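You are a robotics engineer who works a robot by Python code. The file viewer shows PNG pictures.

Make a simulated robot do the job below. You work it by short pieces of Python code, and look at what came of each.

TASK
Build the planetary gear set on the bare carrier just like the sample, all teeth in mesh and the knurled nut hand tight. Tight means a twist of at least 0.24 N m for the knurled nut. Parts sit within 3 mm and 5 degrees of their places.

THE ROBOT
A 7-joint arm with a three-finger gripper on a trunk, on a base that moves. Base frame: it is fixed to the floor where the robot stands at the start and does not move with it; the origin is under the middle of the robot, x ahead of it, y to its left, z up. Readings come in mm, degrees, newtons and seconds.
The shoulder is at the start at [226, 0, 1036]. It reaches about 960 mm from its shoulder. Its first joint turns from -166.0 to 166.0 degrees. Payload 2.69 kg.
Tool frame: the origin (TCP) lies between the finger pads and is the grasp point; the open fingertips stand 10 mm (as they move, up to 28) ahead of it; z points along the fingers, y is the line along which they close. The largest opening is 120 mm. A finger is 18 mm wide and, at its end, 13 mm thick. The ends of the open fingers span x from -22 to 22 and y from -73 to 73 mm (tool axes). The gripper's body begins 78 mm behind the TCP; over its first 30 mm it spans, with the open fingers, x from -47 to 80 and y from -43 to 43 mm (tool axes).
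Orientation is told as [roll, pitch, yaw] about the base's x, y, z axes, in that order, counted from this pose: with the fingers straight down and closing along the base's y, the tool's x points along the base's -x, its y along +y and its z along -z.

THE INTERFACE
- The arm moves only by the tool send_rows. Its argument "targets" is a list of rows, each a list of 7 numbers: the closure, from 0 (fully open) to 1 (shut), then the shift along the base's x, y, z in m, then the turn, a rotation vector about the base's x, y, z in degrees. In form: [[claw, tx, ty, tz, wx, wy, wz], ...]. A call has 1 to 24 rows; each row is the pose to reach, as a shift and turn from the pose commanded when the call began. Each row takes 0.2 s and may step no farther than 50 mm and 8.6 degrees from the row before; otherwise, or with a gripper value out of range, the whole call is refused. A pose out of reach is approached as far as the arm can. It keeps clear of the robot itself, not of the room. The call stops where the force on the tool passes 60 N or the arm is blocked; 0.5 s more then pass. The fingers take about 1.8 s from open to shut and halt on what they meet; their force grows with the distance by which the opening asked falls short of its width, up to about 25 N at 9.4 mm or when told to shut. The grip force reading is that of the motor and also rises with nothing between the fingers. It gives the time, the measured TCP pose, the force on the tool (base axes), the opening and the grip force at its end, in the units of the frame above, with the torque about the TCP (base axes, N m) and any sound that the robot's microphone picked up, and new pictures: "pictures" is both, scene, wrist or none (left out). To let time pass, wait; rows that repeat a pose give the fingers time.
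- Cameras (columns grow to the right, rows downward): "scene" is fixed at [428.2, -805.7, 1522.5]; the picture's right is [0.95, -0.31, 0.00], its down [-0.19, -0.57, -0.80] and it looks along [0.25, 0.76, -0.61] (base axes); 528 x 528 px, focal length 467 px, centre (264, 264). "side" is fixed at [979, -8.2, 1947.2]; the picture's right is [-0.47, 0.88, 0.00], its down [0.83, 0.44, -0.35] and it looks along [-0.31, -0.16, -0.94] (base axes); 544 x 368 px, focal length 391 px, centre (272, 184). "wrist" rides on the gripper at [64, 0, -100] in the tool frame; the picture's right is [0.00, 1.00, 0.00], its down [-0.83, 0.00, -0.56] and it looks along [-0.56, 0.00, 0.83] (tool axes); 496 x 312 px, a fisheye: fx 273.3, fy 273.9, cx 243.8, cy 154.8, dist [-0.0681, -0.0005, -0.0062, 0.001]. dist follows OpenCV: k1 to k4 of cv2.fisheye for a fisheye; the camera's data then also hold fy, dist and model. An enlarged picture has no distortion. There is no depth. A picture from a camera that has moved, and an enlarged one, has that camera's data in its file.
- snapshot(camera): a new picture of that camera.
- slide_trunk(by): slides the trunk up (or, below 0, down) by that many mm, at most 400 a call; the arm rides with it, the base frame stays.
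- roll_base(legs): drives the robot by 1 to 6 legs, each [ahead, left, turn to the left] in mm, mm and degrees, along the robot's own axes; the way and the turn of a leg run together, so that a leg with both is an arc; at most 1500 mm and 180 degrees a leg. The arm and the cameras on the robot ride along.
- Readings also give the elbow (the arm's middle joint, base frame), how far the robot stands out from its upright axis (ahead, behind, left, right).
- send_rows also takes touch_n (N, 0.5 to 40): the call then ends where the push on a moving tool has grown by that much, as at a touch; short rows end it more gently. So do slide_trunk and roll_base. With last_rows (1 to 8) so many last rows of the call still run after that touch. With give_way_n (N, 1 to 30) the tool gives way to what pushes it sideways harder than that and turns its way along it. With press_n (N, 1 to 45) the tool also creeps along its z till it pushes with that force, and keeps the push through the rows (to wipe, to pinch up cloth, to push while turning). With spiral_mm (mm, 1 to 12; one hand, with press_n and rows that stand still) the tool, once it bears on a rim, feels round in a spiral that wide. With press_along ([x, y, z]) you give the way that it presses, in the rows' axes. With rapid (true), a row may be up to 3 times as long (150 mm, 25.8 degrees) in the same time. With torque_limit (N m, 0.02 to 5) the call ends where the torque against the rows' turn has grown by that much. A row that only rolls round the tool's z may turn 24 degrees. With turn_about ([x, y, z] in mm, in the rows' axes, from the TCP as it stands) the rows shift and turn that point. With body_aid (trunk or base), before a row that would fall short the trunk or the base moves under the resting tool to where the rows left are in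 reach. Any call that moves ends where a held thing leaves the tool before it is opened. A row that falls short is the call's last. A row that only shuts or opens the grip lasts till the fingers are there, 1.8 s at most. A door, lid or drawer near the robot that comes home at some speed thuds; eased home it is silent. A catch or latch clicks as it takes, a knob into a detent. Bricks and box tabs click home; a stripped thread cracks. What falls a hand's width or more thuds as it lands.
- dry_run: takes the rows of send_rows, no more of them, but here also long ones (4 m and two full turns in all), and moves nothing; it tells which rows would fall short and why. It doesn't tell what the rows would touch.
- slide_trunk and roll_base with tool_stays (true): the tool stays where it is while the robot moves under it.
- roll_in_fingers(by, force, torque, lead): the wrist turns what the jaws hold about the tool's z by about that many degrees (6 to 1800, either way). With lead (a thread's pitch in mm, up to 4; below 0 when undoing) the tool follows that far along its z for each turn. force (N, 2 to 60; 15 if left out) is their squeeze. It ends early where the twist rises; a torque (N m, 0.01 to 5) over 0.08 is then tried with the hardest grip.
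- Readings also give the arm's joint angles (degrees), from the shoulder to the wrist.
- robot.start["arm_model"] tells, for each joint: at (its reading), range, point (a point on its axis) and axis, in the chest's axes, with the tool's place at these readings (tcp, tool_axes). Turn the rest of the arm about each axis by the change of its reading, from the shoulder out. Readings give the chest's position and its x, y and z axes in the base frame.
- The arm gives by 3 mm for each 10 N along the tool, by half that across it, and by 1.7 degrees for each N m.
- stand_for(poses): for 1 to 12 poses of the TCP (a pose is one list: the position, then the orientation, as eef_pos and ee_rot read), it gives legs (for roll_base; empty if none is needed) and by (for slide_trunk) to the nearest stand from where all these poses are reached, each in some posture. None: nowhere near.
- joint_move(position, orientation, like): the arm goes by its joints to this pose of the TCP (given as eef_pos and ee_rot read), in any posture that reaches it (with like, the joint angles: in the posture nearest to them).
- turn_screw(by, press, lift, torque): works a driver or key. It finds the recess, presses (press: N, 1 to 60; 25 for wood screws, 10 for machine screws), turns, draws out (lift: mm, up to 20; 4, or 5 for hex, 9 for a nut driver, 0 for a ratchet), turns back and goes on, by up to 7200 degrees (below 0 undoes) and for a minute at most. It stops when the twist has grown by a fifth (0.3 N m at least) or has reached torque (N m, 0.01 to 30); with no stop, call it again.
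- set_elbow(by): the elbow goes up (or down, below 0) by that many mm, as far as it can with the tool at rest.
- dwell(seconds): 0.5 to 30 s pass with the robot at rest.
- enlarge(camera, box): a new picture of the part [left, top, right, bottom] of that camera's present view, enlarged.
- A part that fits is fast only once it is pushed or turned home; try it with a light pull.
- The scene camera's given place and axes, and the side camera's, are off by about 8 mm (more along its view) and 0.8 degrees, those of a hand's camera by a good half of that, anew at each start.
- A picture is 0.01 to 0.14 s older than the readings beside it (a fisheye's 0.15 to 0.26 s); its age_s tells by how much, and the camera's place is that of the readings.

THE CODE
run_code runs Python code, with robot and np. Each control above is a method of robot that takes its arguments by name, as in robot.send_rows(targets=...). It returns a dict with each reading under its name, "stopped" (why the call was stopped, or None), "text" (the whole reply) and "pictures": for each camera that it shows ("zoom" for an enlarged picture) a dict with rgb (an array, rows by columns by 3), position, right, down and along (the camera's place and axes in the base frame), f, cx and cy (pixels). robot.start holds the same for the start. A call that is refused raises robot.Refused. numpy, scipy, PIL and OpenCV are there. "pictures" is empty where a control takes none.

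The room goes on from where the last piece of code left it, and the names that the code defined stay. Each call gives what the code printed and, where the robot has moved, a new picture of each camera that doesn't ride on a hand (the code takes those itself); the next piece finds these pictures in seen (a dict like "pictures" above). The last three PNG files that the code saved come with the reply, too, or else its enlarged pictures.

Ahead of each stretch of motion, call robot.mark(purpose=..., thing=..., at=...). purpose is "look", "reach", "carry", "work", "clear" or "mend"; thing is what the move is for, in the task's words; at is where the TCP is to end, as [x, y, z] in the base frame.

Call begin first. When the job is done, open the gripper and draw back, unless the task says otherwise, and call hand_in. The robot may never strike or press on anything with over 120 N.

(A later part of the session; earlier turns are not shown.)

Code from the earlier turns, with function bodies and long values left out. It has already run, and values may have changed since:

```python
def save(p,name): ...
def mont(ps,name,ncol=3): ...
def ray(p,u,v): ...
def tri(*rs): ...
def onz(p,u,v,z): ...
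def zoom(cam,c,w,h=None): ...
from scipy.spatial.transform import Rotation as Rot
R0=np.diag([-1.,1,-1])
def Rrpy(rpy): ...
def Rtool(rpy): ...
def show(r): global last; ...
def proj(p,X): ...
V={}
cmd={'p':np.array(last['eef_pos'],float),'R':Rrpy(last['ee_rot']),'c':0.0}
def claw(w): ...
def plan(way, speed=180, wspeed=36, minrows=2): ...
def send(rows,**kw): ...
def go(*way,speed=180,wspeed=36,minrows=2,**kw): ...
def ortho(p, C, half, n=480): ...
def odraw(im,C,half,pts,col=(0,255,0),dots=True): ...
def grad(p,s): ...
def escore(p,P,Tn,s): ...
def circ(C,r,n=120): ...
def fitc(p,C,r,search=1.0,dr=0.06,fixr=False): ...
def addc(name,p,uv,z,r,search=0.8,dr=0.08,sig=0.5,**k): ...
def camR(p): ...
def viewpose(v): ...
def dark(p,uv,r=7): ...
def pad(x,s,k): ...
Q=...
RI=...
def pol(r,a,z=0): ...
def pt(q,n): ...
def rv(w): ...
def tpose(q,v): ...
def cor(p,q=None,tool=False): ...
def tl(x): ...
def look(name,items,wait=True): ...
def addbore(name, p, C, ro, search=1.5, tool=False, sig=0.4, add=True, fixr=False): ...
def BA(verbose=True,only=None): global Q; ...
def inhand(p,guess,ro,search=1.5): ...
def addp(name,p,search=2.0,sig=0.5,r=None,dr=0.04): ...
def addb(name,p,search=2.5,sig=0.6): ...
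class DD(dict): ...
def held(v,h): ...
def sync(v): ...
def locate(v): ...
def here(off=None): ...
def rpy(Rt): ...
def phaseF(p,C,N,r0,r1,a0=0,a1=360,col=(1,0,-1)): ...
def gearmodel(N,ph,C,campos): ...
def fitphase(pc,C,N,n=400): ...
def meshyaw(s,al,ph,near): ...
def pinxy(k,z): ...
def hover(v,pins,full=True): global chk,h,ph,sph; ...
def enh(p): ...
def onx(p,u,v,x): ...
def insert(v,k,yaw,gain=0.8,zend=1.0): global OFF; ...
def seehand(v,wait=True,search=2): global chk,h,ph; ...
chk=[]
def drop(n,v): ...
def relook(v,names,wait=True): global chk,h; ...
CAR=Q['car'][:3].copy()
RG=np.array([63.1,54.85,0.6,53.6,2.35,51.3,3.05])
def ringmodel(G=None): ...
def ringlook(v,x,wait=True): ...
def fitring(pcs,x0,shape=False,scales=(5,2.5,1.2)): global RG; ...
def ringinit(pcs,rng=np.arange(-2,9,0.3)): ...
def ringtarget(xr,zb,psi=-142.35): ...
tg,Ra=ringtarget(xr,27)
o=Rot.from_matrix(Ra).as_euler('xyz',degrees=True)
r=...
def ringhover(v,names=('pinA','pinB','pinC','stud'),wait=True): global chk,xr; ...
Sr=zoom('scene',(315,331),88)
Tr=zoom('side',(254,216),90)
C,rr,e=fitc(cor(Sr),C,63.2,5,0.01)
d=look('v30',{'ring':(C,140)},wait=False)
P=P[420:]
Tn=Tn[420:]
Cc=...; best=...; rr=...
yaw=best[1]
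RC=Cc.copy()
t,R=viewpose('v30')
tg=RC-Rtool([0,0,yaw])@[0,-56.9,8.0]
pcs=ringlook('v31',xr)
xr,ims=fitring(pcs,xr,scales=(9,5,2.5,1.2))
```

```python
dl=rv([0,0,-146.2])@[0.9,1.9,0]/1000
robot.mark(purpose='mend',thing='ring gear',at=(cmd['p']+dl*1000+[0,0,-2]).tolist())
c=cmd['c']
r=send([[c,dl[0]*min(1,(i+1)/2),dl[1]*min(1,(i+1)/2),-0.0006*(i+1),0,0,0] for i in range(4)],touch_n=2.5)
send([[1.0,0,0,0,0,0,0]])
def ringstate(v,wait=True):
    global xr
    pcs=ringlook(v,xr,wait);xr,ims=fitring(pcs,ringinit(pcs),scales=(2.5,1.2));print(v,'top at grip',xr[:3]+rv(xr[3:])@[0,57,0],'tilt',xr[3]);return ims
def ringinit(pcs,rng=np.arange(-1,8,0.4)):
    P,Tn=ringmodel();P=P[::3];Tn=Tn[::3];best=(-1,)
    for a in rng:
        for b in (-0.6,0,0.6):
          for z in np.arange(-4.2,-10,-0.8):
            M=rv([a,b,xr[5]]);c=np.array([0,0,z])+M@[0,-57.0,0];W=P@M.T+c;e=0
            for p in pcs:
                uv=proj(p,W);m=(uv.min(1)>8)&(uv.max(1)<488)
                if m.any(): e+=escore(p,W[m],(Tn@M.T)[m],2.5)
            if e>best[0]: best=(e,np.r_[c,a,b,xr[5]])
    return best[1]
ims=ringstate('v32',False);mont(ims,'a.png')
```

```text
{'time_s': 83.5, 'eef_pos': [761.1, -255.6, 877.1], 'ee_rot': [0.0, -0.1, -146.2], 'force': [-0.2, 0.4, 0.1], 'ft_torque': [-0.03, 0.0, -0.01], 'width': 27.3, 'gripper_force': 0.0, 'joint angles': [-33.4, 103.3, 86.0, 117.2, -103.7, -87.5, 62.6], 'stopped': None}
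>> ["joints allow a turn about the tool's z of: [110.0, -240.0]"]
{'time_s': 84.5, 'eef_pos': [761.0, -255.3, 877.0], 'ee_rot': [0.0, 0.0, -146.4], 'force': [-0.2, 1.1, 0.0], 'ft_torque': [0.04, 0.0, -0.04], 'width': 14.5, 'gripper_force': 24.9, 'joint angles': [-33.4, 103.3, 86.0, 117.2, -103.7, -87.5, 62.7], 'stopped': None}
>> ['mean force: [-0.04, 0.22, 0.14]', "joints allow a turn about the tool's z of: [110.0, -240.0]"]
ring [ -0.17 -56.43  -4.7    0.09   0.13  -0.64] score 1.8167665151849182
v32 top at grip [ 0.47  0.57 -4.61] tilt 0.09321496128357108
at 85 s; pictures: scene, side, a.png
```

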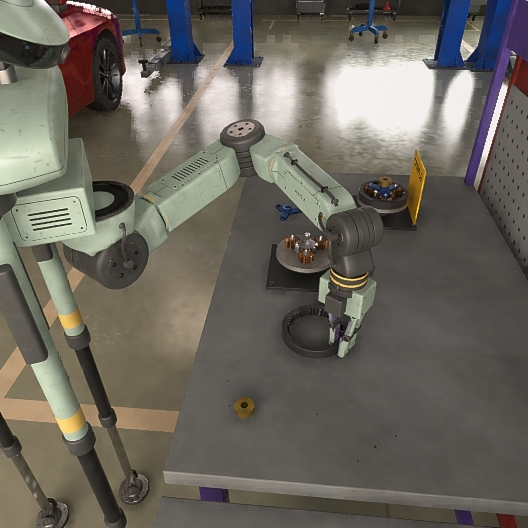

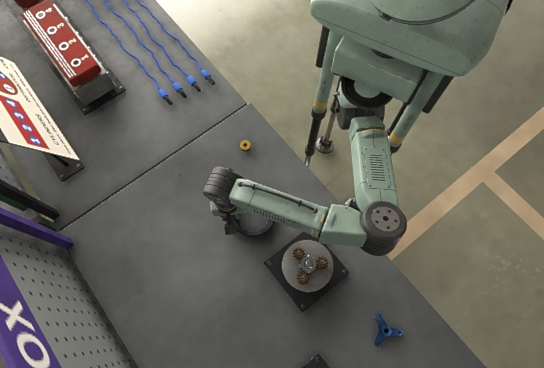

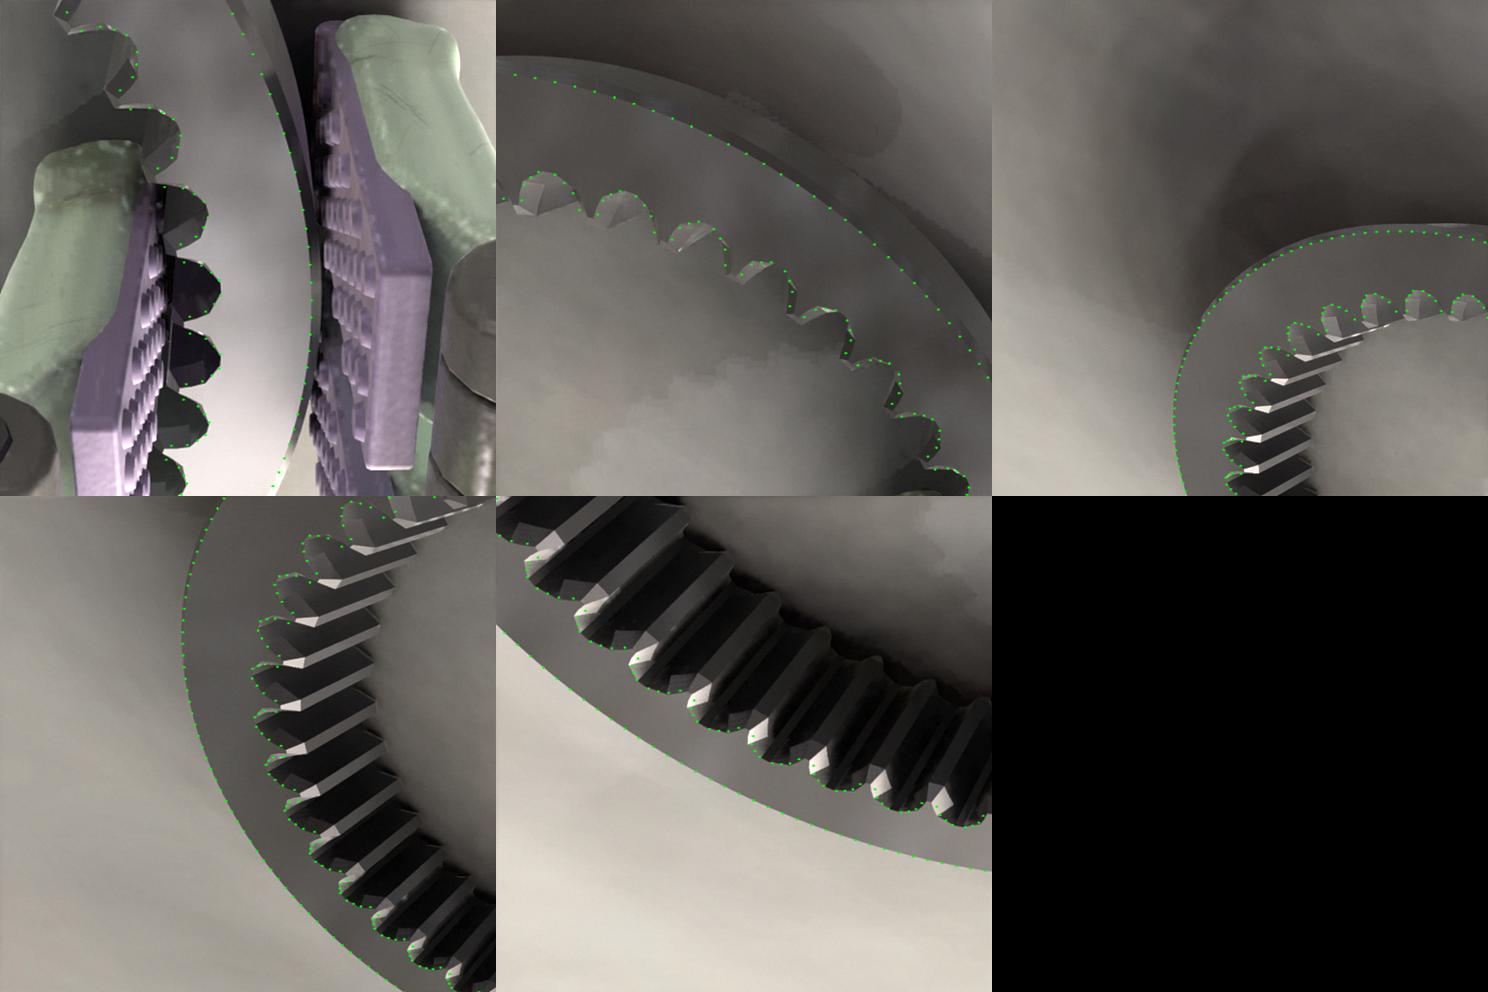

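```python
robot.mark(purpose='mend',thing='ring gear',at=(cmd['p']+[0,0,12]).tolist())
r=go((cmd['p']+[0,0,12],None,None),speed=20)
ringstate('v33')
for i in range(2):
    r=robot.dwell(seconds=1.5);show(r);print(r['mean force'] if 'mean force' in r else '')
    ims=ringstate('v34_%d'%i,False)
mont(ims,'a.png')
```

```text
{'time_s': 86.0, 'eef_pos': [760.2, -257.3, 891.3], 'ee_rot': [0.1, -0.2, -146.4], 'force': [0.4, -0.1, -8.1], 'ft_torque': [-0.3, -0.21, -0.04], 'width': 14.5, 'gripper_force': 25.4, 'joint angles': [-33.3, 103.8, 84.2, 116.6, -105.0, -88.7, 62.9], 'stopped': None}
>> ["joints allow a turn about the tool's z of: [110.0, -240.0]"]
{'time_s': 86.5, 'eef_pos': [760.1, -257.5, 891.1], 'ee_rot': [0.1, -0.3, -146.4], 'force': [-0.3, 0.2, -6.8], 'ft_torque': [-0.33, -0.24, 0.02], 'width': 14.5, 'gripper_force': 25.5, 'joint angles': [-33.3, 103.8, 84.3, 116.6, -105.1, -88.7, 62.9], 'stopped': None}
ring [  0.04 -56.98  -6.93   1.99   0.07  -0.69] score 1.7746262867441778
v33 top at grip [ 0.73 -0.01 -4.95] tilt 1.9911699480746563
{'time_s': 88.0, 'eef_pos': [760.2, -257.5, 891.1], 'ee_rot': [0.1, -0.3, -146.4], 'force': [0.1, 0.8, -6.6], 'ft_torque': [-0.31, -0.2, -0.04], 'width': 14.5, 'gripper_force': 24.7, 'joint angles': [-33.3, 103.8, 84.3, 116.6, -105.1, -88.7, 62.9], 'stopped': None}
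[0.04, -0.04, -6.64]
ring [  0.09 -56.96  -6.97   2.01   0.05  -0.28] score 1.8655949753587011
v34_0 top at grip [ 0.38  0.01 -4.97] tilt 2.012409885989284
{'time_s': 89.5, 'eef_pos': [760.2, -257.5, 891.1], 'ee_rot': [0.1, -0.3, -146.4], 'force': [0.4, -0.7, -6.3], 'ft_torque': [-0.33, -0.2, 0.01], 'width': 14.5, 'gripper_force': 25.1, 'joint angles': [-33.3, 103.8, 84.3, 116.6, -105.1, -88.7, 62.9], 'stopped': None}
[-0.11, -0.19, -6.51]
ring [  0.05 -56.95  -6.92   2.01   0.15  -0.73] score 1.7732577722602563
v34_1 top at grip [ 0.78  0.01 -4.92] tilt 2.0117180762974436
at 89 s; pictures: scene, side, a.png
```

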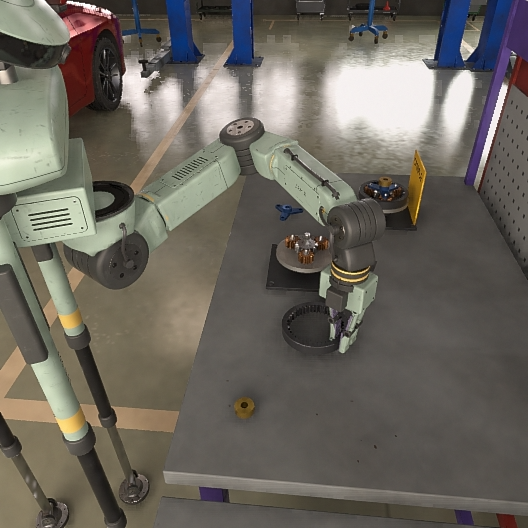

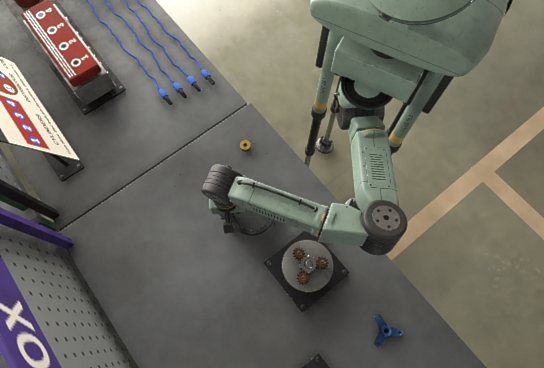

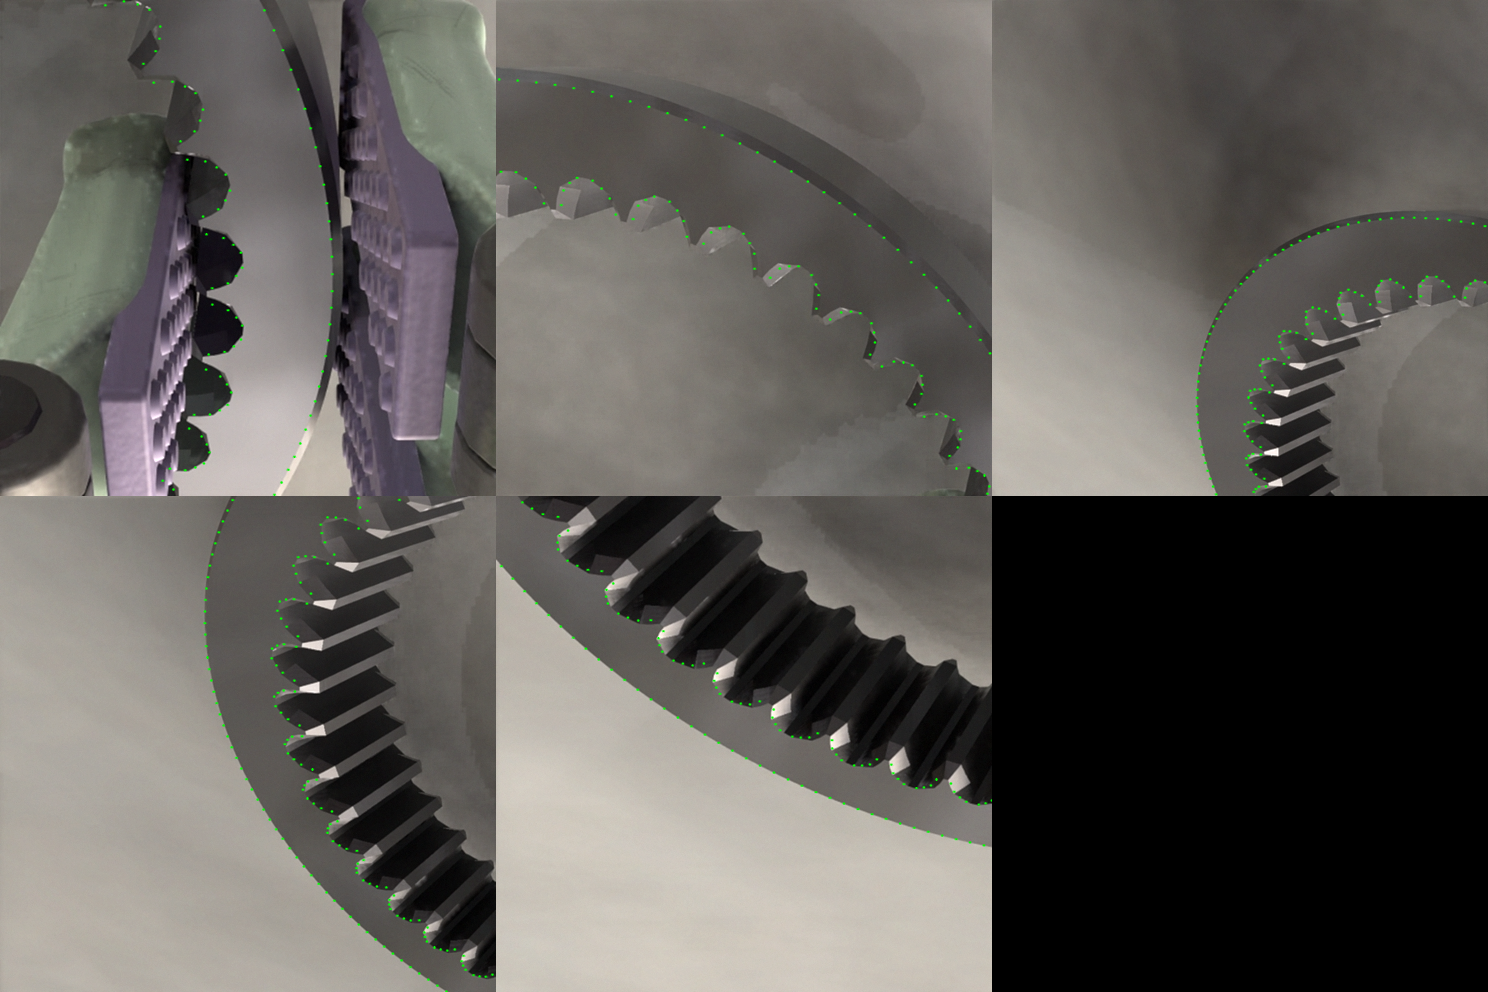

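```python
xr=np.array([0.09,-56.96,-6.97,2.01,0.05,-0.28])
tg,Ra=ringtarget(xr,27)
o=Rot.from_matrix(Ra).as_euler('xyz',degrees=True);print(tg,o,cmd['p'],cmd['R'].as_euler('xyz',degrees=True),viewpose('v34_0')[0])
cmd.update(p=(cmd['p']+np.array(last['eef_pos'])+viewpose('v34_0')[0])/3,R=Rrpy([0.1,-0.3,-146.4]))
robot.mark(purpose='carry',thing='ring gear',at=tg.tolist())
r=go(([776,-212,925],o,None),([788,-178,984],o,None),speed=42)
if not r['stopped']: ims=ringstate('v35',False);mont(ims,'a.png')
```

```text
[828.03 -47.2  953.71] [  -2.01   -0.05 -142.07] [ 762.13 -255.06  889.2 ] [   0.     0.  -146.5] [ 762.79 -255.45  891.29]
{'time_s': 93.1, 'eef_pos': [788.1, -178.5, 984.9], 'ee_rot': [-2.0, 0.2, -141.9], 'force': [-0.4, -0.5, -6.3], 'ft_torque': [-0.3, -0.28, -0.02], 'width': 14.5, 'gripper_force': 25.2, 'joint angles': [-42.9, 109.6, 74.9, 110.2, -114.0, -98.6, 71.0], 'stopped': None}
>> ["joints allow a turn about the tool's z of: [100.0, -250.0]"]
ring [ -0.01 -56.97  -6.91   2.15   0.13  -0.7 ] score 1.877215794612988
v35 top at grip [ 0.69 -0.01 -4.77] tilt 2.1510088150776054
at 93 s; pictures: scene, side, a.png
```

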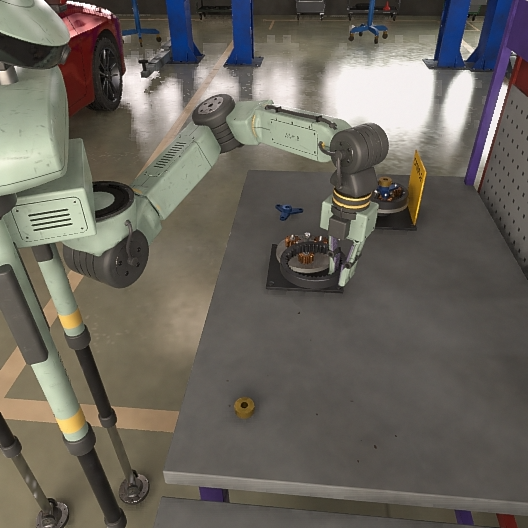

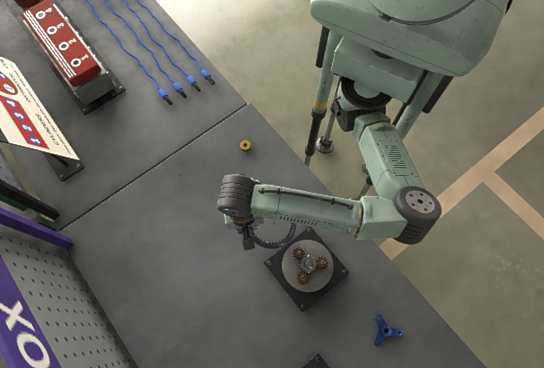

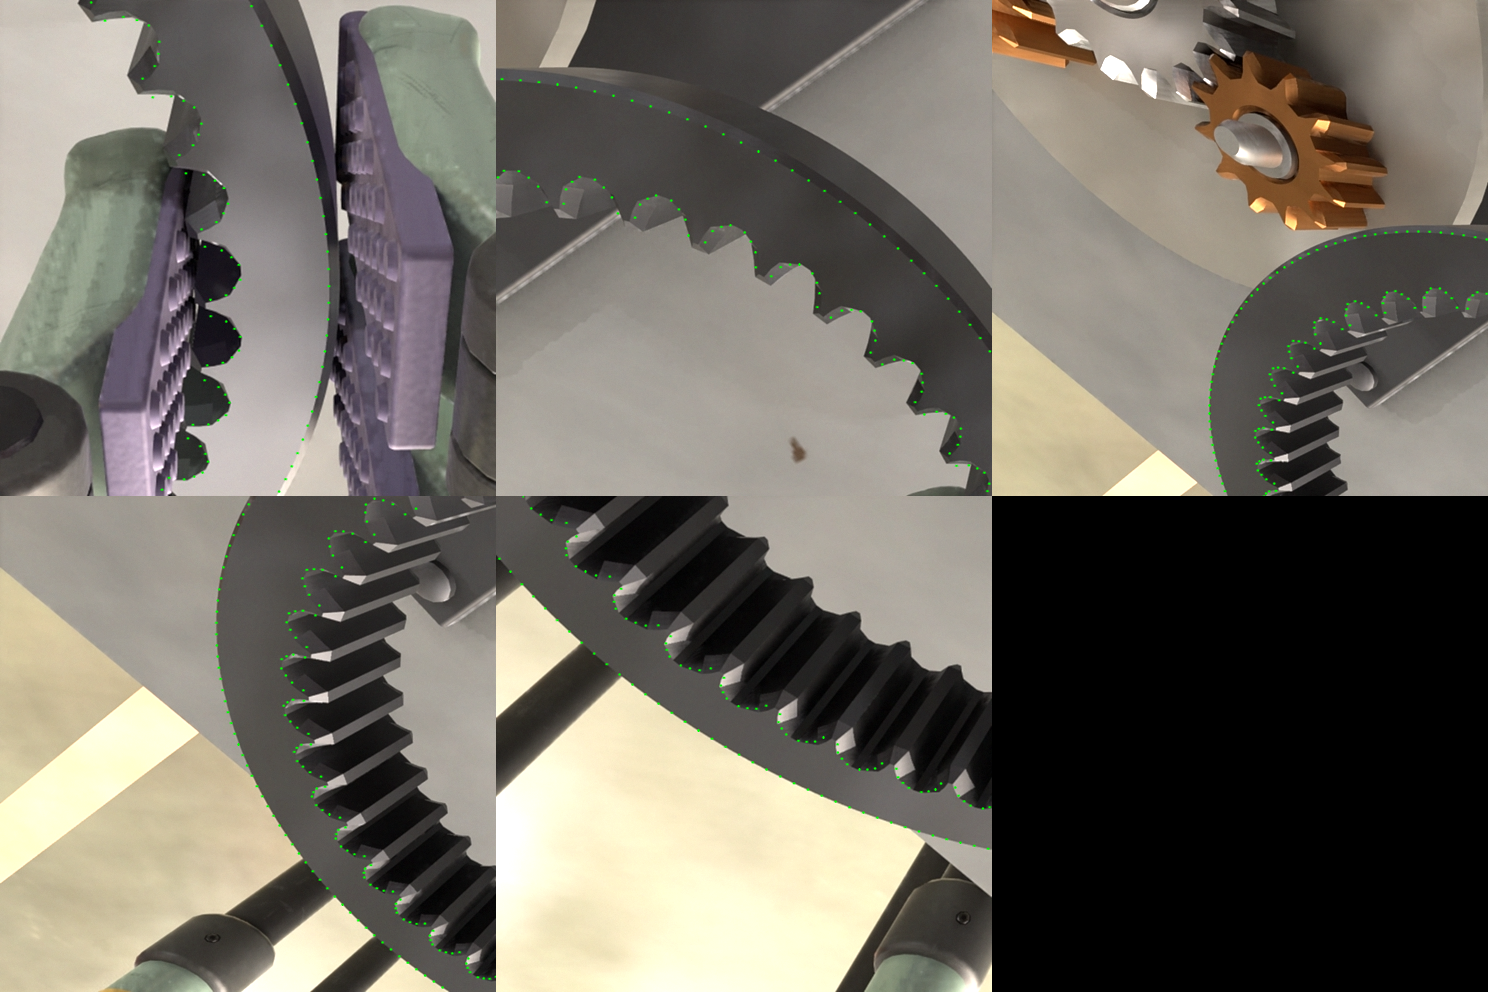

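```python
RG[:]=[63.1,54.85,0.6,53.6,2.15,51.3,2.9]
pcs=[cor(V['v35']['r%d'%i],tool=True) for i in range(5)]
xr[5]=-0.5;xr,ims=fitring(pcs,xr,shape=True,scales=(2.5,1.2));print(RG)
RG*=63.1/RG[0];xr,ims=fitring(pcs,xr,scales=(2.5,1.2))
tg,Ra=ringtarget(xr,27);o=Rot.from_matrix(Ra).as_euler('xyz',degrees=True)
robot.mark(purpose='carry',thing='ring gear',at=tg.tolist())
r=go(([819,-76,984],o,None),(tg+[-1,-3,16],o,None),(tg,o,None),speed=42)
if not r['stopped']:
    ringhover('v36');save(zoom('scene',(308,240),88),'c.png')
```

```text
ring [ -0.16 -56.7   -6.6    2.08   0.09  -0.41  62.85  54.6    0.48  53.48   2.55  52.79   2.62] score 1.971660339354452
[62.85 54.6   0.48 53.48  2.55 52.79  2.62]
ring [  0.03 -56.97  -6.95   2.13   0.12  -0.6 ] score 1.9737760488528844
{'time_s': 97.6, 'eef_pos': [827.8, -48.3, 954.9], 'ee_rot': [-2.1, 0.3, -142.0], 'force': [0.8, 0.5, -7.5], 'ft_torque': [-0.32, -0.22, 0.0], 'width': 14.5, 'gripper_force': 24.9, 'joint angles': [-57.1, 103.7, 76.6, 107.9, -107.0, -100.2, 88.8], 'stopped': None}
>> ["joints allow a turn about the tool's z of: [80.0, -270.0]"]
{'time_s': 98.1, 'eef_pos': [827.7, -48.4, 955.1], 'ee_rot': [-2.1, 0.3, -142.0], 'force': [0.0, 0.2, -5.9], 'ft_torque': [-0.32, -0.21, -0.04], 'width': 14.5, 'gripper_force': 25.1, 'joint angles': [-57.1, 103.7, 76.6, 107.9, -107.0, -100.3, 88.7], 'stopped': None}
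ring [  0.06 -57.03  -7.1    2.13   0.08  -0.6 ] score 1.8975343129183155
pinA [771.69  27.05 932.36] [ 1.08 -1.    0.  ] 2.51
pinB [831.09   1.05 932.36] [ 1.01 -0.91  0.  ] 2.52
pinC [777.18 -39.42 932.36] [-0.57 -2.93  0.  ] 2.72
stud [793.97  -3.09 948.39] [ 1.16 -0.93  0.  ] 4.93
v36 [-1.97  1.16 -1.98  0.65  0.02 -0.05] res [  0.38   3.41   0.24  11.01  -1.18   0.36 -11.05 -25.8   -2.41  -0.37  10.16   1.27]
ring bottom centre off [-0.42  1.01 26.09] ring rpy [  -0.5     0.74 -142.56]
at 98 s; pictures: scene, side, a.png, b.png, c.png
```

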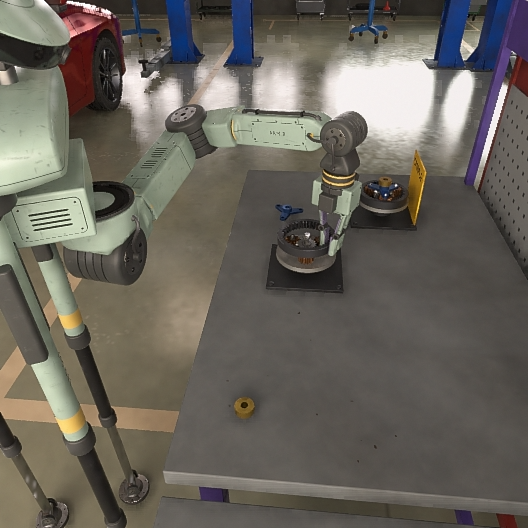

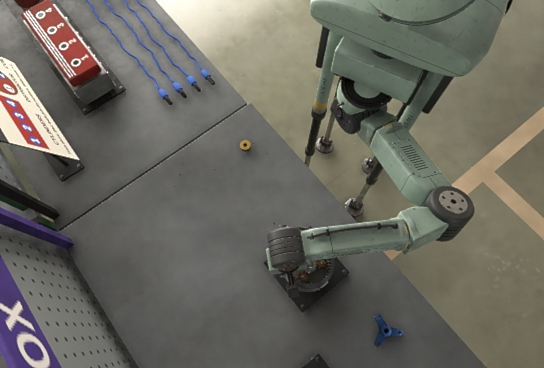

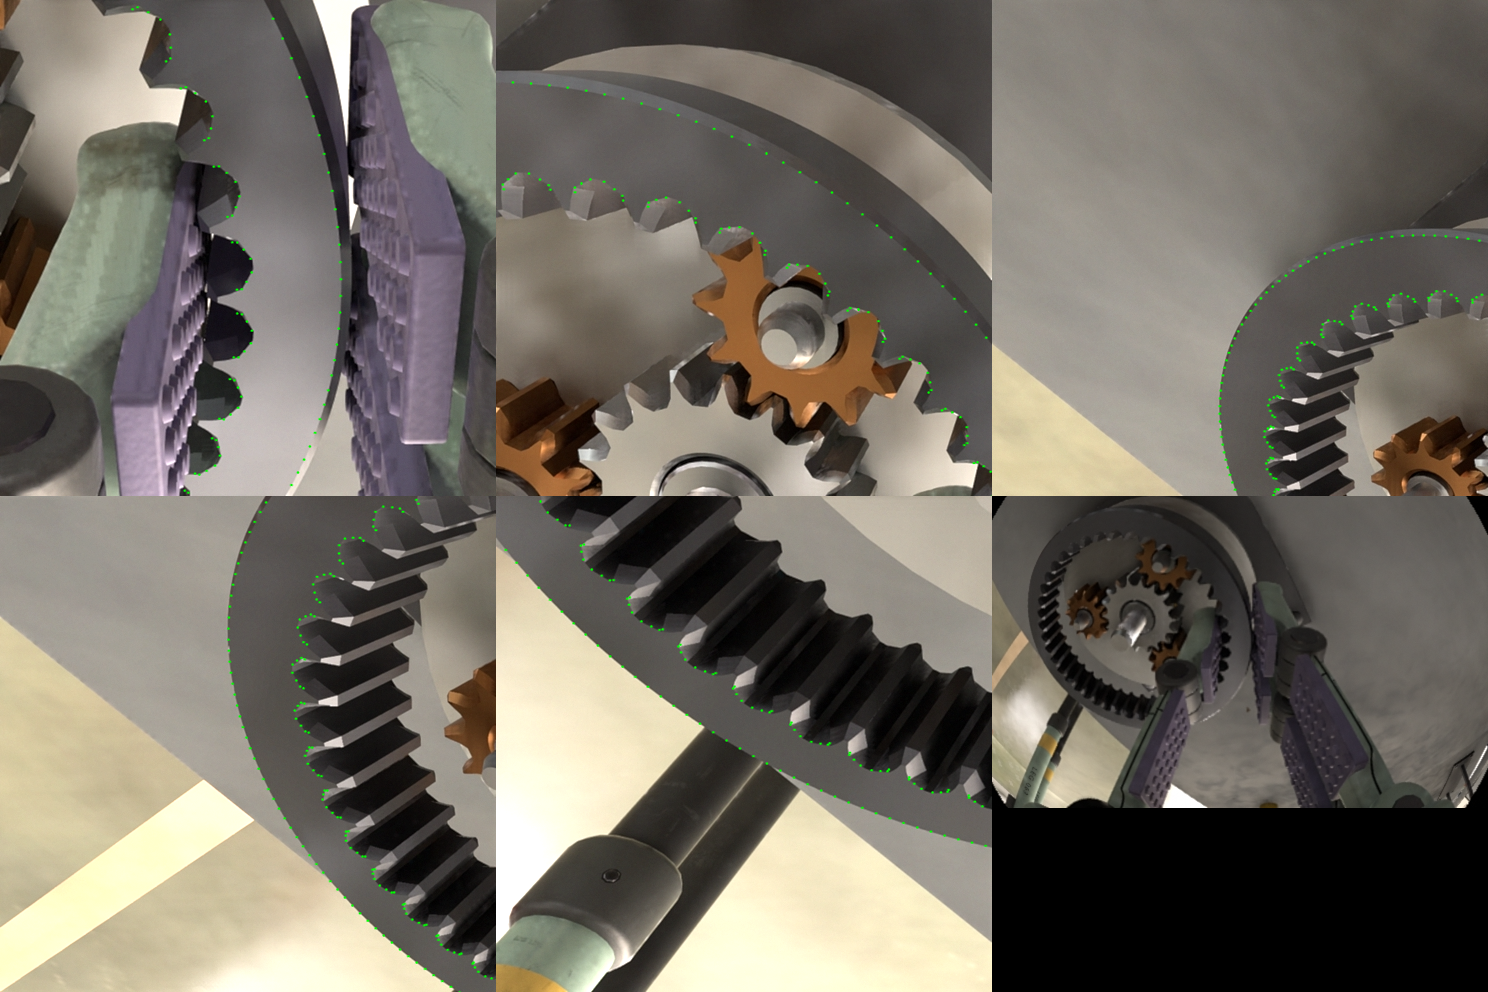

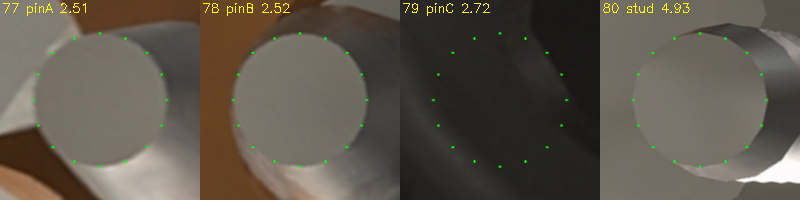

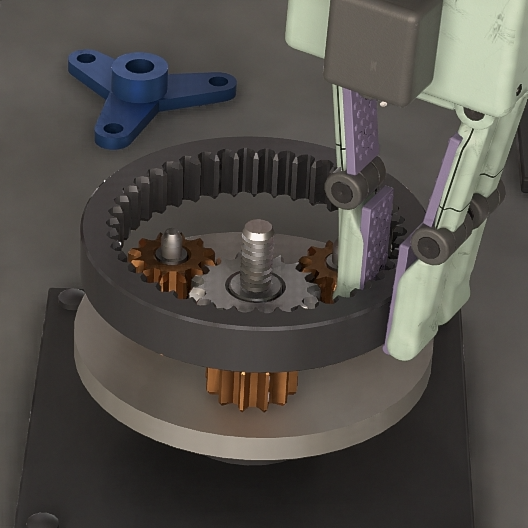

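```python
drop('pinC','v36');locate('v36')
def ringoff(v):
    t,R=tpose(Q,v);Ra=R@R0;Rb=Ra@rv(xr[3:]);e=t+Ra@xr[:3]+Rb@[0,0,-20]-CAR
    print('ring bottom centre off',e,'ring rpy',Rot.from_matrix(Rb).as_euler('xyz',degrees=True));return e,Rb
e,Rb=ringoff('v36')
Sx=zoom('scene',(308,240),88);pc=cor(Sx);chk=[]
c,rr,_=fitc(pc,CAR+e+[0,0,20],63.1,1.5,0.005);print('scene',c-CAR,rr)
c,rr,_=fitc(pc,pt(Q,'stud'),4.96,1,0.01);print('scene stud',c-CAR,rr)
Tx=zoom('side',(307,265),90);pc=cor(Tx);c,rr,_=fitc(pc,CAR+e+[0,0,19],63.9,1.5,fixr=True);print('side',c-CAR,rr)
for k in'AB': print(k,fitphase(cor(V['v36']['pin'+k]),pinxy(k,20),12)[0])
save(Tx,'a.png')
```

```text
v36 [-0.91  0.89  0.35 -0.03 -0.04 -0.04] res [ 0.16 -0.31 -0.05 -0.01 -0.   -0.25 -0.16  0.26  0.16]
ring bottom centre off [ 0.66  0.44 27.85] ring rpy [   0.08    0.37 -142.55]
scene [-2.05 -1.66 47.85] 64.2026226995732
scene stud [-0.03 -0.08 46.65] 4.906980053723025
side [ 2.05  0.8  46.85] 63.9
A 26.200000000000003
B 26.8
at 98 s; pictures: a.png
```

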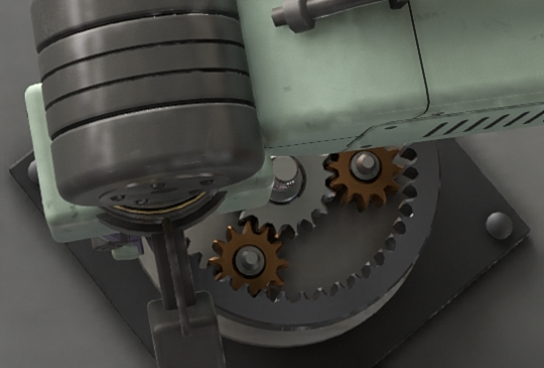

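```python
P,Tn=ringmodel();P=P[420:]@Rb.T;Tn=Tn[420:]@Rb.T;c0=CAR+e+Rb@[0,0,20];rs=[]
for p in (Sx,Tx):
    pc=cor(p);g=np.arange(-2,2.01,0.15)
    b=max((escore(pc,P+c0+[a,bb,0],Tn,1.0),a,bb) for a in g for bb in g);print(p['cam'],np.round(b,2),c0+[b[1],b[2],0]-CAR);rs.append(ray(pc,*proj(pc,c0+[b[1],b[2],0])[0]))
print(tri(*rs)[0]-CAR,c0-CAR)
for n in('pinA','pinB','stud'):
    c,rr,_=fitc(cor(Tx),pt(Q,n),Q['rad'][RI[n]],0.6,fixr=True);print(n,c-pt(Q,n))
```

```text
scene [ 1.48 -1.7  -2.  ] [-1.16 -1.61 47.85]
side [ 1.2  -2.    0.25] [-1.46  0.64 47.85]
[-1.04  0.3  46.84] [ 0.54  0.39 47.85]
pinA [-0.05  0.04  0.  ]
pinB [-0.02  0.15  0.  ]
stud [-0.45 -0.13  0.  ]
at 98 s; pictures: none, as the robot has not moved
```

```python
RG*=64.1/RG[0];cp=cor(V['v36']['r0'],tool=True)['position'];xr[:3]=cp+(xr[:3]-cp)*64.1/63.1
pcs=[cor(V['v36']['r%d'%i],tool=True) for i in range(5)];xr,ims=fitring(pcs,xr,scales=(1.2,));print(RG)
e,Rb=ringoff('v36')
P,Tn=ringmodel();P=P@Rb.T;Tn=Tn@Rb.T;c0=CAR+e+Rb@[0,0,20];rs=[]
for p in (Sx,Tx):
    pc=cor(p);g=np.arange(-2,2.01,0.15)
    b=max((escore(pc,P+c0+[a,bb,0],Tn,1.0),a,bb) for a in g for bb in g);print(p['cam'],np.round(b,2),c0+[b[1],b[2],0]-CAR);rs.append(ray(pc,*proj(pc,c0+[b[1],b[2],0])[0]))
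print(tri(*rs)[0]-CAR,c0-CAR)
```

```text
ring [  1.08 -57.92  -8.73   2.13   0.08  -0.6 ] score 1.8969105285648133
[64.1  55.69  0.49 54.54  2.6  53.84  2.67]
ring bottom centre off [-0.72  0.57 26.24] ring rpy [   0.09    0.37 -142.55]
scene [ 1.72  0.1  -0.05] [-0.74  0.47 46.24]
side [ 1.14 -0.35 -0.2 ] [-1.19  0.32 46.24]
[-1.01  0.24 46.48] [-0.84  0.52 46.24]
at 98 s; pictures: none, as the robot has not moved
```

```python
dR=Rot.from_matrix(rv([0,0,-142.3])@Rb.T).as_rotvec(degrees=True)*[0.7,0.7,1]
t,R=tpose(Q,'v36');arm=CAR+e-t
dl=np.array([0.65,-0.35,0])-(rv(dR)@arm-arm)
robot.mark(purpose='carry',thing='ring gear',at=(t+dl-[0,0,26.5]).tolist())
zs=[1,2.5,4,5.5,7,8.5,10,12,14.5,17,19.5,22,24,25.5,26.5]
rows=[[1,*(dl*min(1,(i+1)/2)-[0,0,z])/1000,*(dR*min(1,(i+1)/2))] for i,z in enumerate(zs)]
r=send(rows,touch_n=6)
mont([zoom('scene',(308,244),88),zoom('side',(307,265),90)],'a.png',2)
```

```text
{'time_s': 100.5, 'eef_pos': [828.1, -48.1, 945.8], 'ee_rot': [-2.3, -0.1, -141.6], 'force': [1.4, -0.1, -7.4], 'ft_torque': [-0.33, -0.29, -0.05], 'width': 14.5, 'gripper_force': 24.4, 'joint angles': [-57.0, 102.7, 77.3, 108.1, -106.3, -100.1, 88.2], 'stopped': "stopped in row 9: the force on the tool changed by as much as was asked; the commanded pose now lies on the row's line, as far along as the tool got"}
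>> ["joints allow a turn about the tool's z of: [80.0, -270.0]", "stopped in row 9: the force on the tool changed by as much as was asked; the commanded pose now lies on the row's line, as far along as the tool got"]
at 100 s; pictures: scene, side, a.png
```

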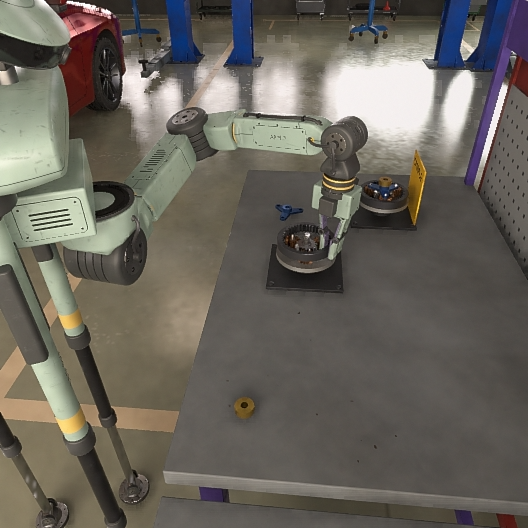

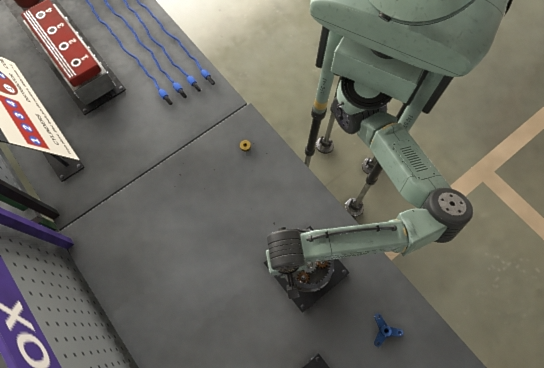

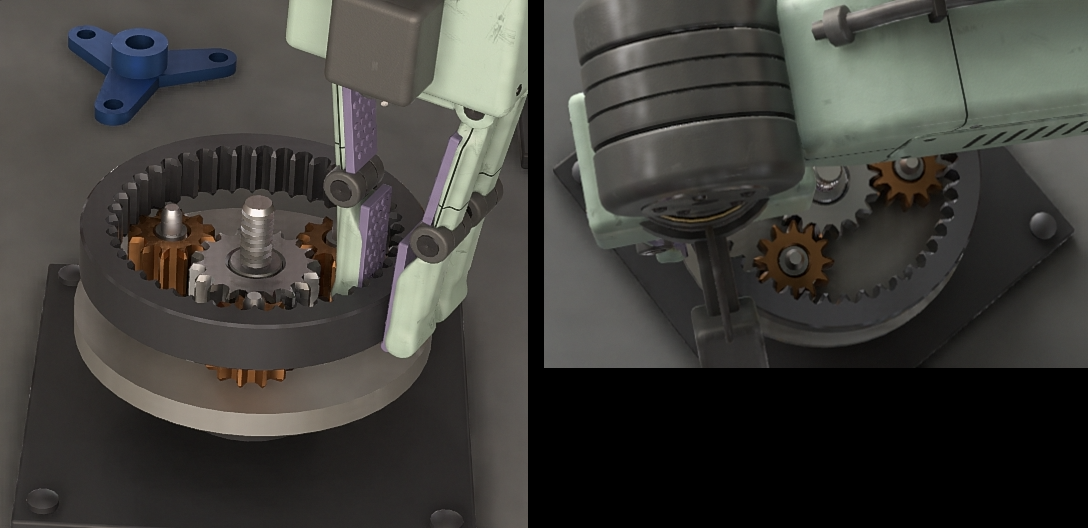

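```python
def ringhover(v,names=('pinA','pinB','stud'),wait=True):
    global xr,chk
    pcs=ringlook(v,xr,wait);xr,ims=fitring(pcs,xr,scales=(5,2.5,1.2))
    d=look(v,{n:(pt(Q,n),45) for n in names});chk=[];Q[v]=np.zeros(6)
    for n in names: addp(n,d[n],search=3)
    locate(v);mont(chk,'b.png',4);return ringoff(v)
e,Rb=ringhover('v37',wait=False)
ims=[]
for k in'AB': a,im=fitphase(cor(V['v37']['pin'+k]),pinxy(k,20),12,496);print(k,a);ims.append(im)
d=look('v37',{'mA':(CAR+pol(48,126.3,20),35),'mC':(CAR+pol(48,246.3,20),45)})
mont(ims+[d['mA'],d['mC']],'a.png',2)
```

```text
ring [  0.97 -57.83  -8.68   2.17   0.42  -0.64] score 1.882067388590924
pinA [771.23  28.4  932.36] [0.62 0.35 0.  ] 2.55
pinB [830.72   2.21 932.36] [0.64 0.25 0.  ] 2.52
stud [793.42  -1.88 948.39] [0.61 0.28 0.  ] 4.94
v37 [-0.62 -0.24 -0.04 -0.02 -0.    0.06] res [ 0.21  0.15 -0.31 -0.04 -0.1  -0.07 -0.15 -0.    0.29]
ring bottom centre off [-0.99  0.39 17.  ] ring rpy [  -0.12    0.29 -142.18]
A 25.8
B 27.200000000000003
at 100 s; pictures: b.png, a.png
```

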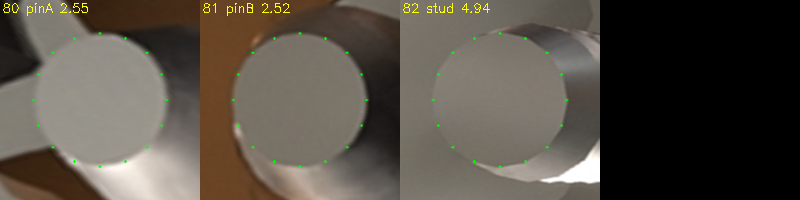

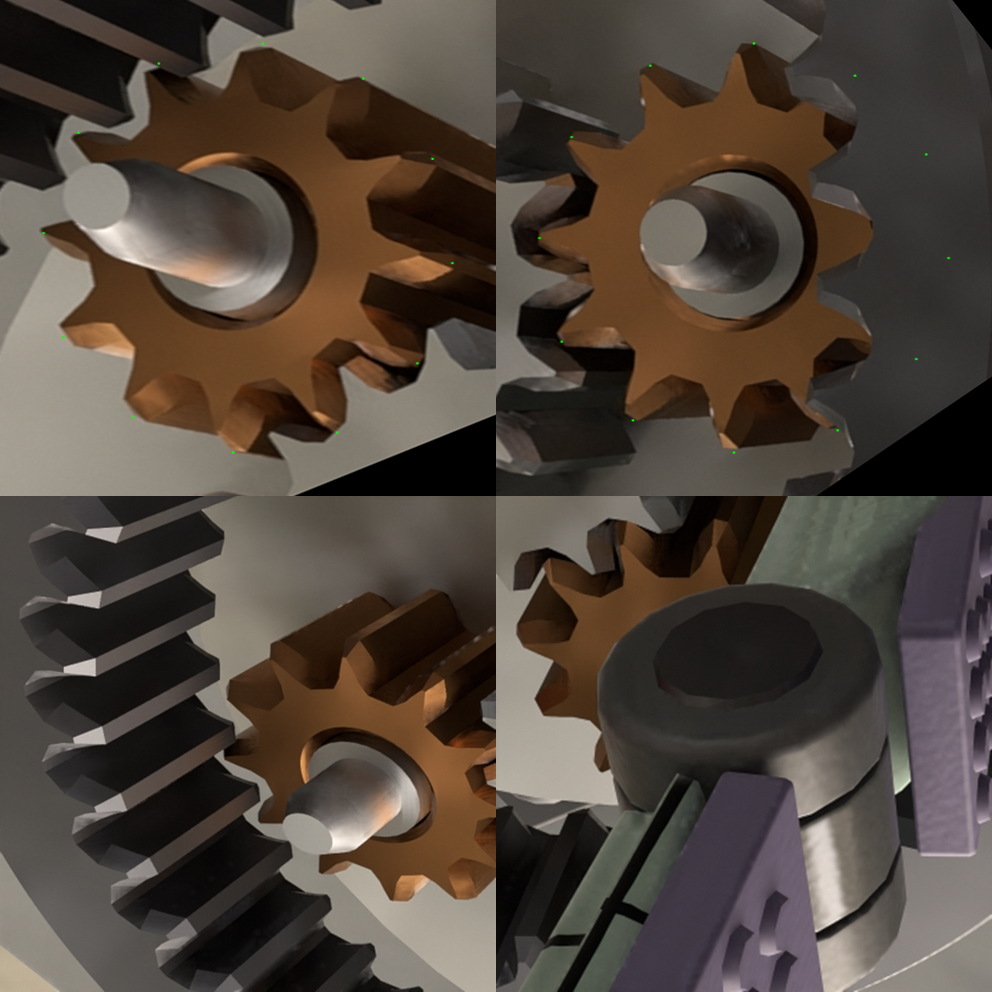

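```python
t,R=tpose(Q,'v37');cmd.update(p=t.copy(),R=Rot.from_matrix(R@R0))
dl=np.array([1.1,-0.4,0])
robot.mark(purpose='carry',thing='ring gear',at=(t+dl-[0,0,17]).tolist())
zs=[0,0.5,1.5,3,5,7.5,10,12.5,14.5,16,17.2]
r=send([[1,*(dl-[0,0,z])/1000,0,0,0] for z in zs],touch_n=8)
mont([zoom('scene',(308,244),88),zoom('side',(307,265),90)],'a.png',2)
e,Rb=ringhover('v38',wait=False)
```

```text
{'time_s': 102.9, 'eef_pos': [828.9, -48.9, 930.2], 'ee_rot': [-2.4, -0.1, -141.5], 'force': [1.7, 1.1, -2.8], 'ft_torque': [-0.36, -0.22, 0.01], 'width': 15.2, 'gripper_force': 24.6, 'joint angles': [-56.9, 101.2, 78.7, 108.9, -104.6, -99.2, 87.8], 'stopped': None}
>> ["joints allow a turn about the tool's z of: [80.0, -260.0]"]
ring [  1.01 -57.85  -8.75   2.15   0.41  -0.63] score 1.954297221193052
pinA [771.87  26.59 932.36] [ 1.26 -1.46  0.  ] 2.54
pinB [831.42   0.64 932.36] [ 1.34 -1.32  0.  ] 2.53
stud [794.16  -3.58 948.39] [ 1.34 -1.42  0.  ] 4.99
v38 [-1.4   1.34  0.04 -0.01 -0.01 -0.1 ] res [-0.13 -0.21 -0.23  0.15  0.29 -0.19 -0.11 -0.11 -0.35]
ring bottom centre off [-0.61  0.8   1.16] ring rpy [  -0.16    0.27 -142.04]
at 103 s; pictures: scene, side, a.png, b.png
```

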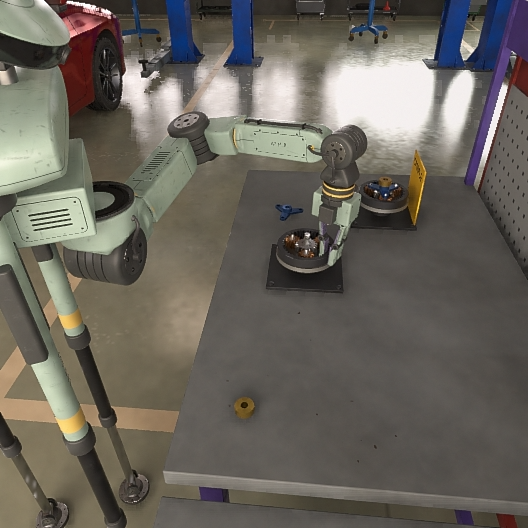

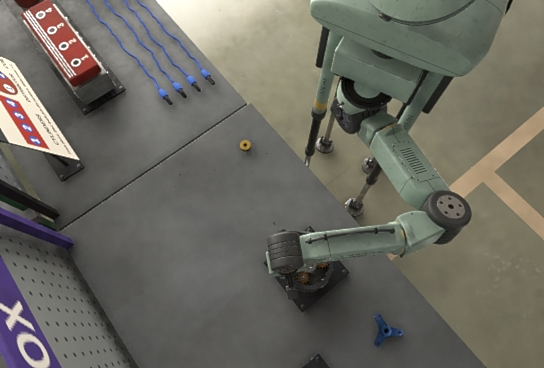

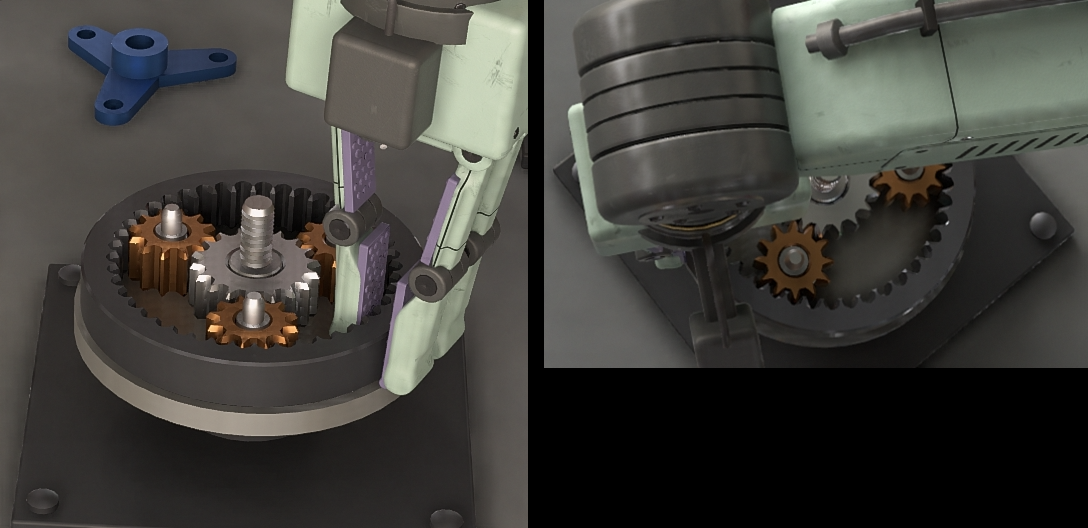

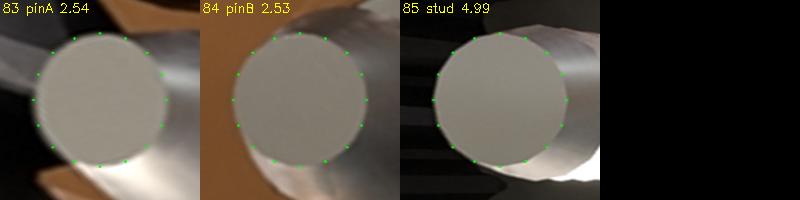

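```python
t,R=tpose(Q,'v38');cmd.update(p=(t+cmd['p'])/2)
p0=cmd['p'].copy()
robot.mark(purpose='clear',thing='ring gear',at=p0.tolist())
send([[claw(24),0,0,0,0,0,0]])
yaw=Q['spi'][3]+120-180;tg=Q['spi'][:3]-Rtool([0,0,yaw])@[0,0.3,15.0]
robot.mark(purpose='reach',thing='blue spider',at=tg.tolist())
go((p0+[0,0,34],None,None),(p0+[3,20,60],[-1,0,-137],None),([838,130,975],-100,claw(40)),(tg+[0,-6,50],yaw,claw(40)),(tg+[0,0,22],yaw,None),(tg,yaw,None),speed=140)
def holes(v,hs,wait=True,search=2.5):
    # hub hole and the arm hole that faces the camera, in the tool's frame (x, z flipped)
    global chk
    d=look(v,{'hub':(tl(R0@hs[0]),45),'arm':(tl(R0@hs[1]),30)},wait=wait);chk=[];out=[]
    for k,g,r in(('hub',hs[0],RH[0]),('arm',hs[1],RH[1])):
        pc=cor(d[k],tool=True);c,rr,_=fitc(pc,g,r,search,0.03);o=pc['position'];out.append(o+(c-o)*r/rr)
        chk.append(odraw(ortho(pc,c,rr*2.4,400),c,rr*2.4,circ(c,rr,16)[0]))
    out=np.array(out);w=out[1]-out[0];print('hub',out[0],'arm',out[1],'len',np.hypot(*w[:2]).round(2),'dz',w[2].round(2),'turn',np.degrees(np.arctan2(-w[1],-w[0])).round(2))
    return out
RH=[6.65,4.4]
hs=holes('v39',np.array([[0,0.3,-15],[-37.5,0.3,-27.1]]),search=3.5)
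mont(chk+[V['v39']['full'],zoom('scene',(306,250),88),zoom('side',(307,265),90)],'a.png')
```

```text
{'time_s': 103.9, 'eef_pos': [829.2, -49.2, 930.2], 'ee_rot': [-2.4, -0.1, -141.5], 'force': [-0.2, 0.1, 0.4], 'ft_torque': [0.03, 0.02, -0.06], 'width': 23.5, 'gripper_force': 0.0, 'joint angles': [-56.9, 101.1, 78.6, 108.8, -104.5, -99.2, 87.9], 'stopped': None}
>> ['mean force: [0.1, 0.12, -2.17]', "joints allow a turn about the tool's z of: [80.0, -260.0]"]
{'time_s': 108.0, 'eef_pos': [841.8, 248.0, 885.0], 'ee_rot': [-0.2, -0.1, -68.5], 'force': [-0.7, -0.3, -0.1], 'ft_torque': [0.0, 0.03, 0.01], 'width': 38.5, 'gripper_force': 0.1, 'joint angles': [-77.9, 97.7, 85.5, 87.4, -97.7, -95.0, 58.7], 'stopped': None}
>> ["joints allow a turn about the tool's z of: [110.0, -230.0]"]
{'time_s': 108.5, 'eef_pos': [841.8, 248.2, 884.7], 'ee_rot': [-0.1, -0.1, -68.5], 'force': [0.1, 1.0, -0.8], 'ft_torque': [0.0, 0.01, 0.0], 'width': 38.5, 'gripper_force': 0.1, 'joint angles': [-77.9, 97.7, 85.5, 87.4, -97.7, -95.0, 58.7], 'stopped': None}
hub [ -2.52   0.94 -14.24] arm [-40.3    1.11 -23.01] len 37.78 dz -8.76 turn -0.25
at 108 s; pictures: scene, side, a.png
```

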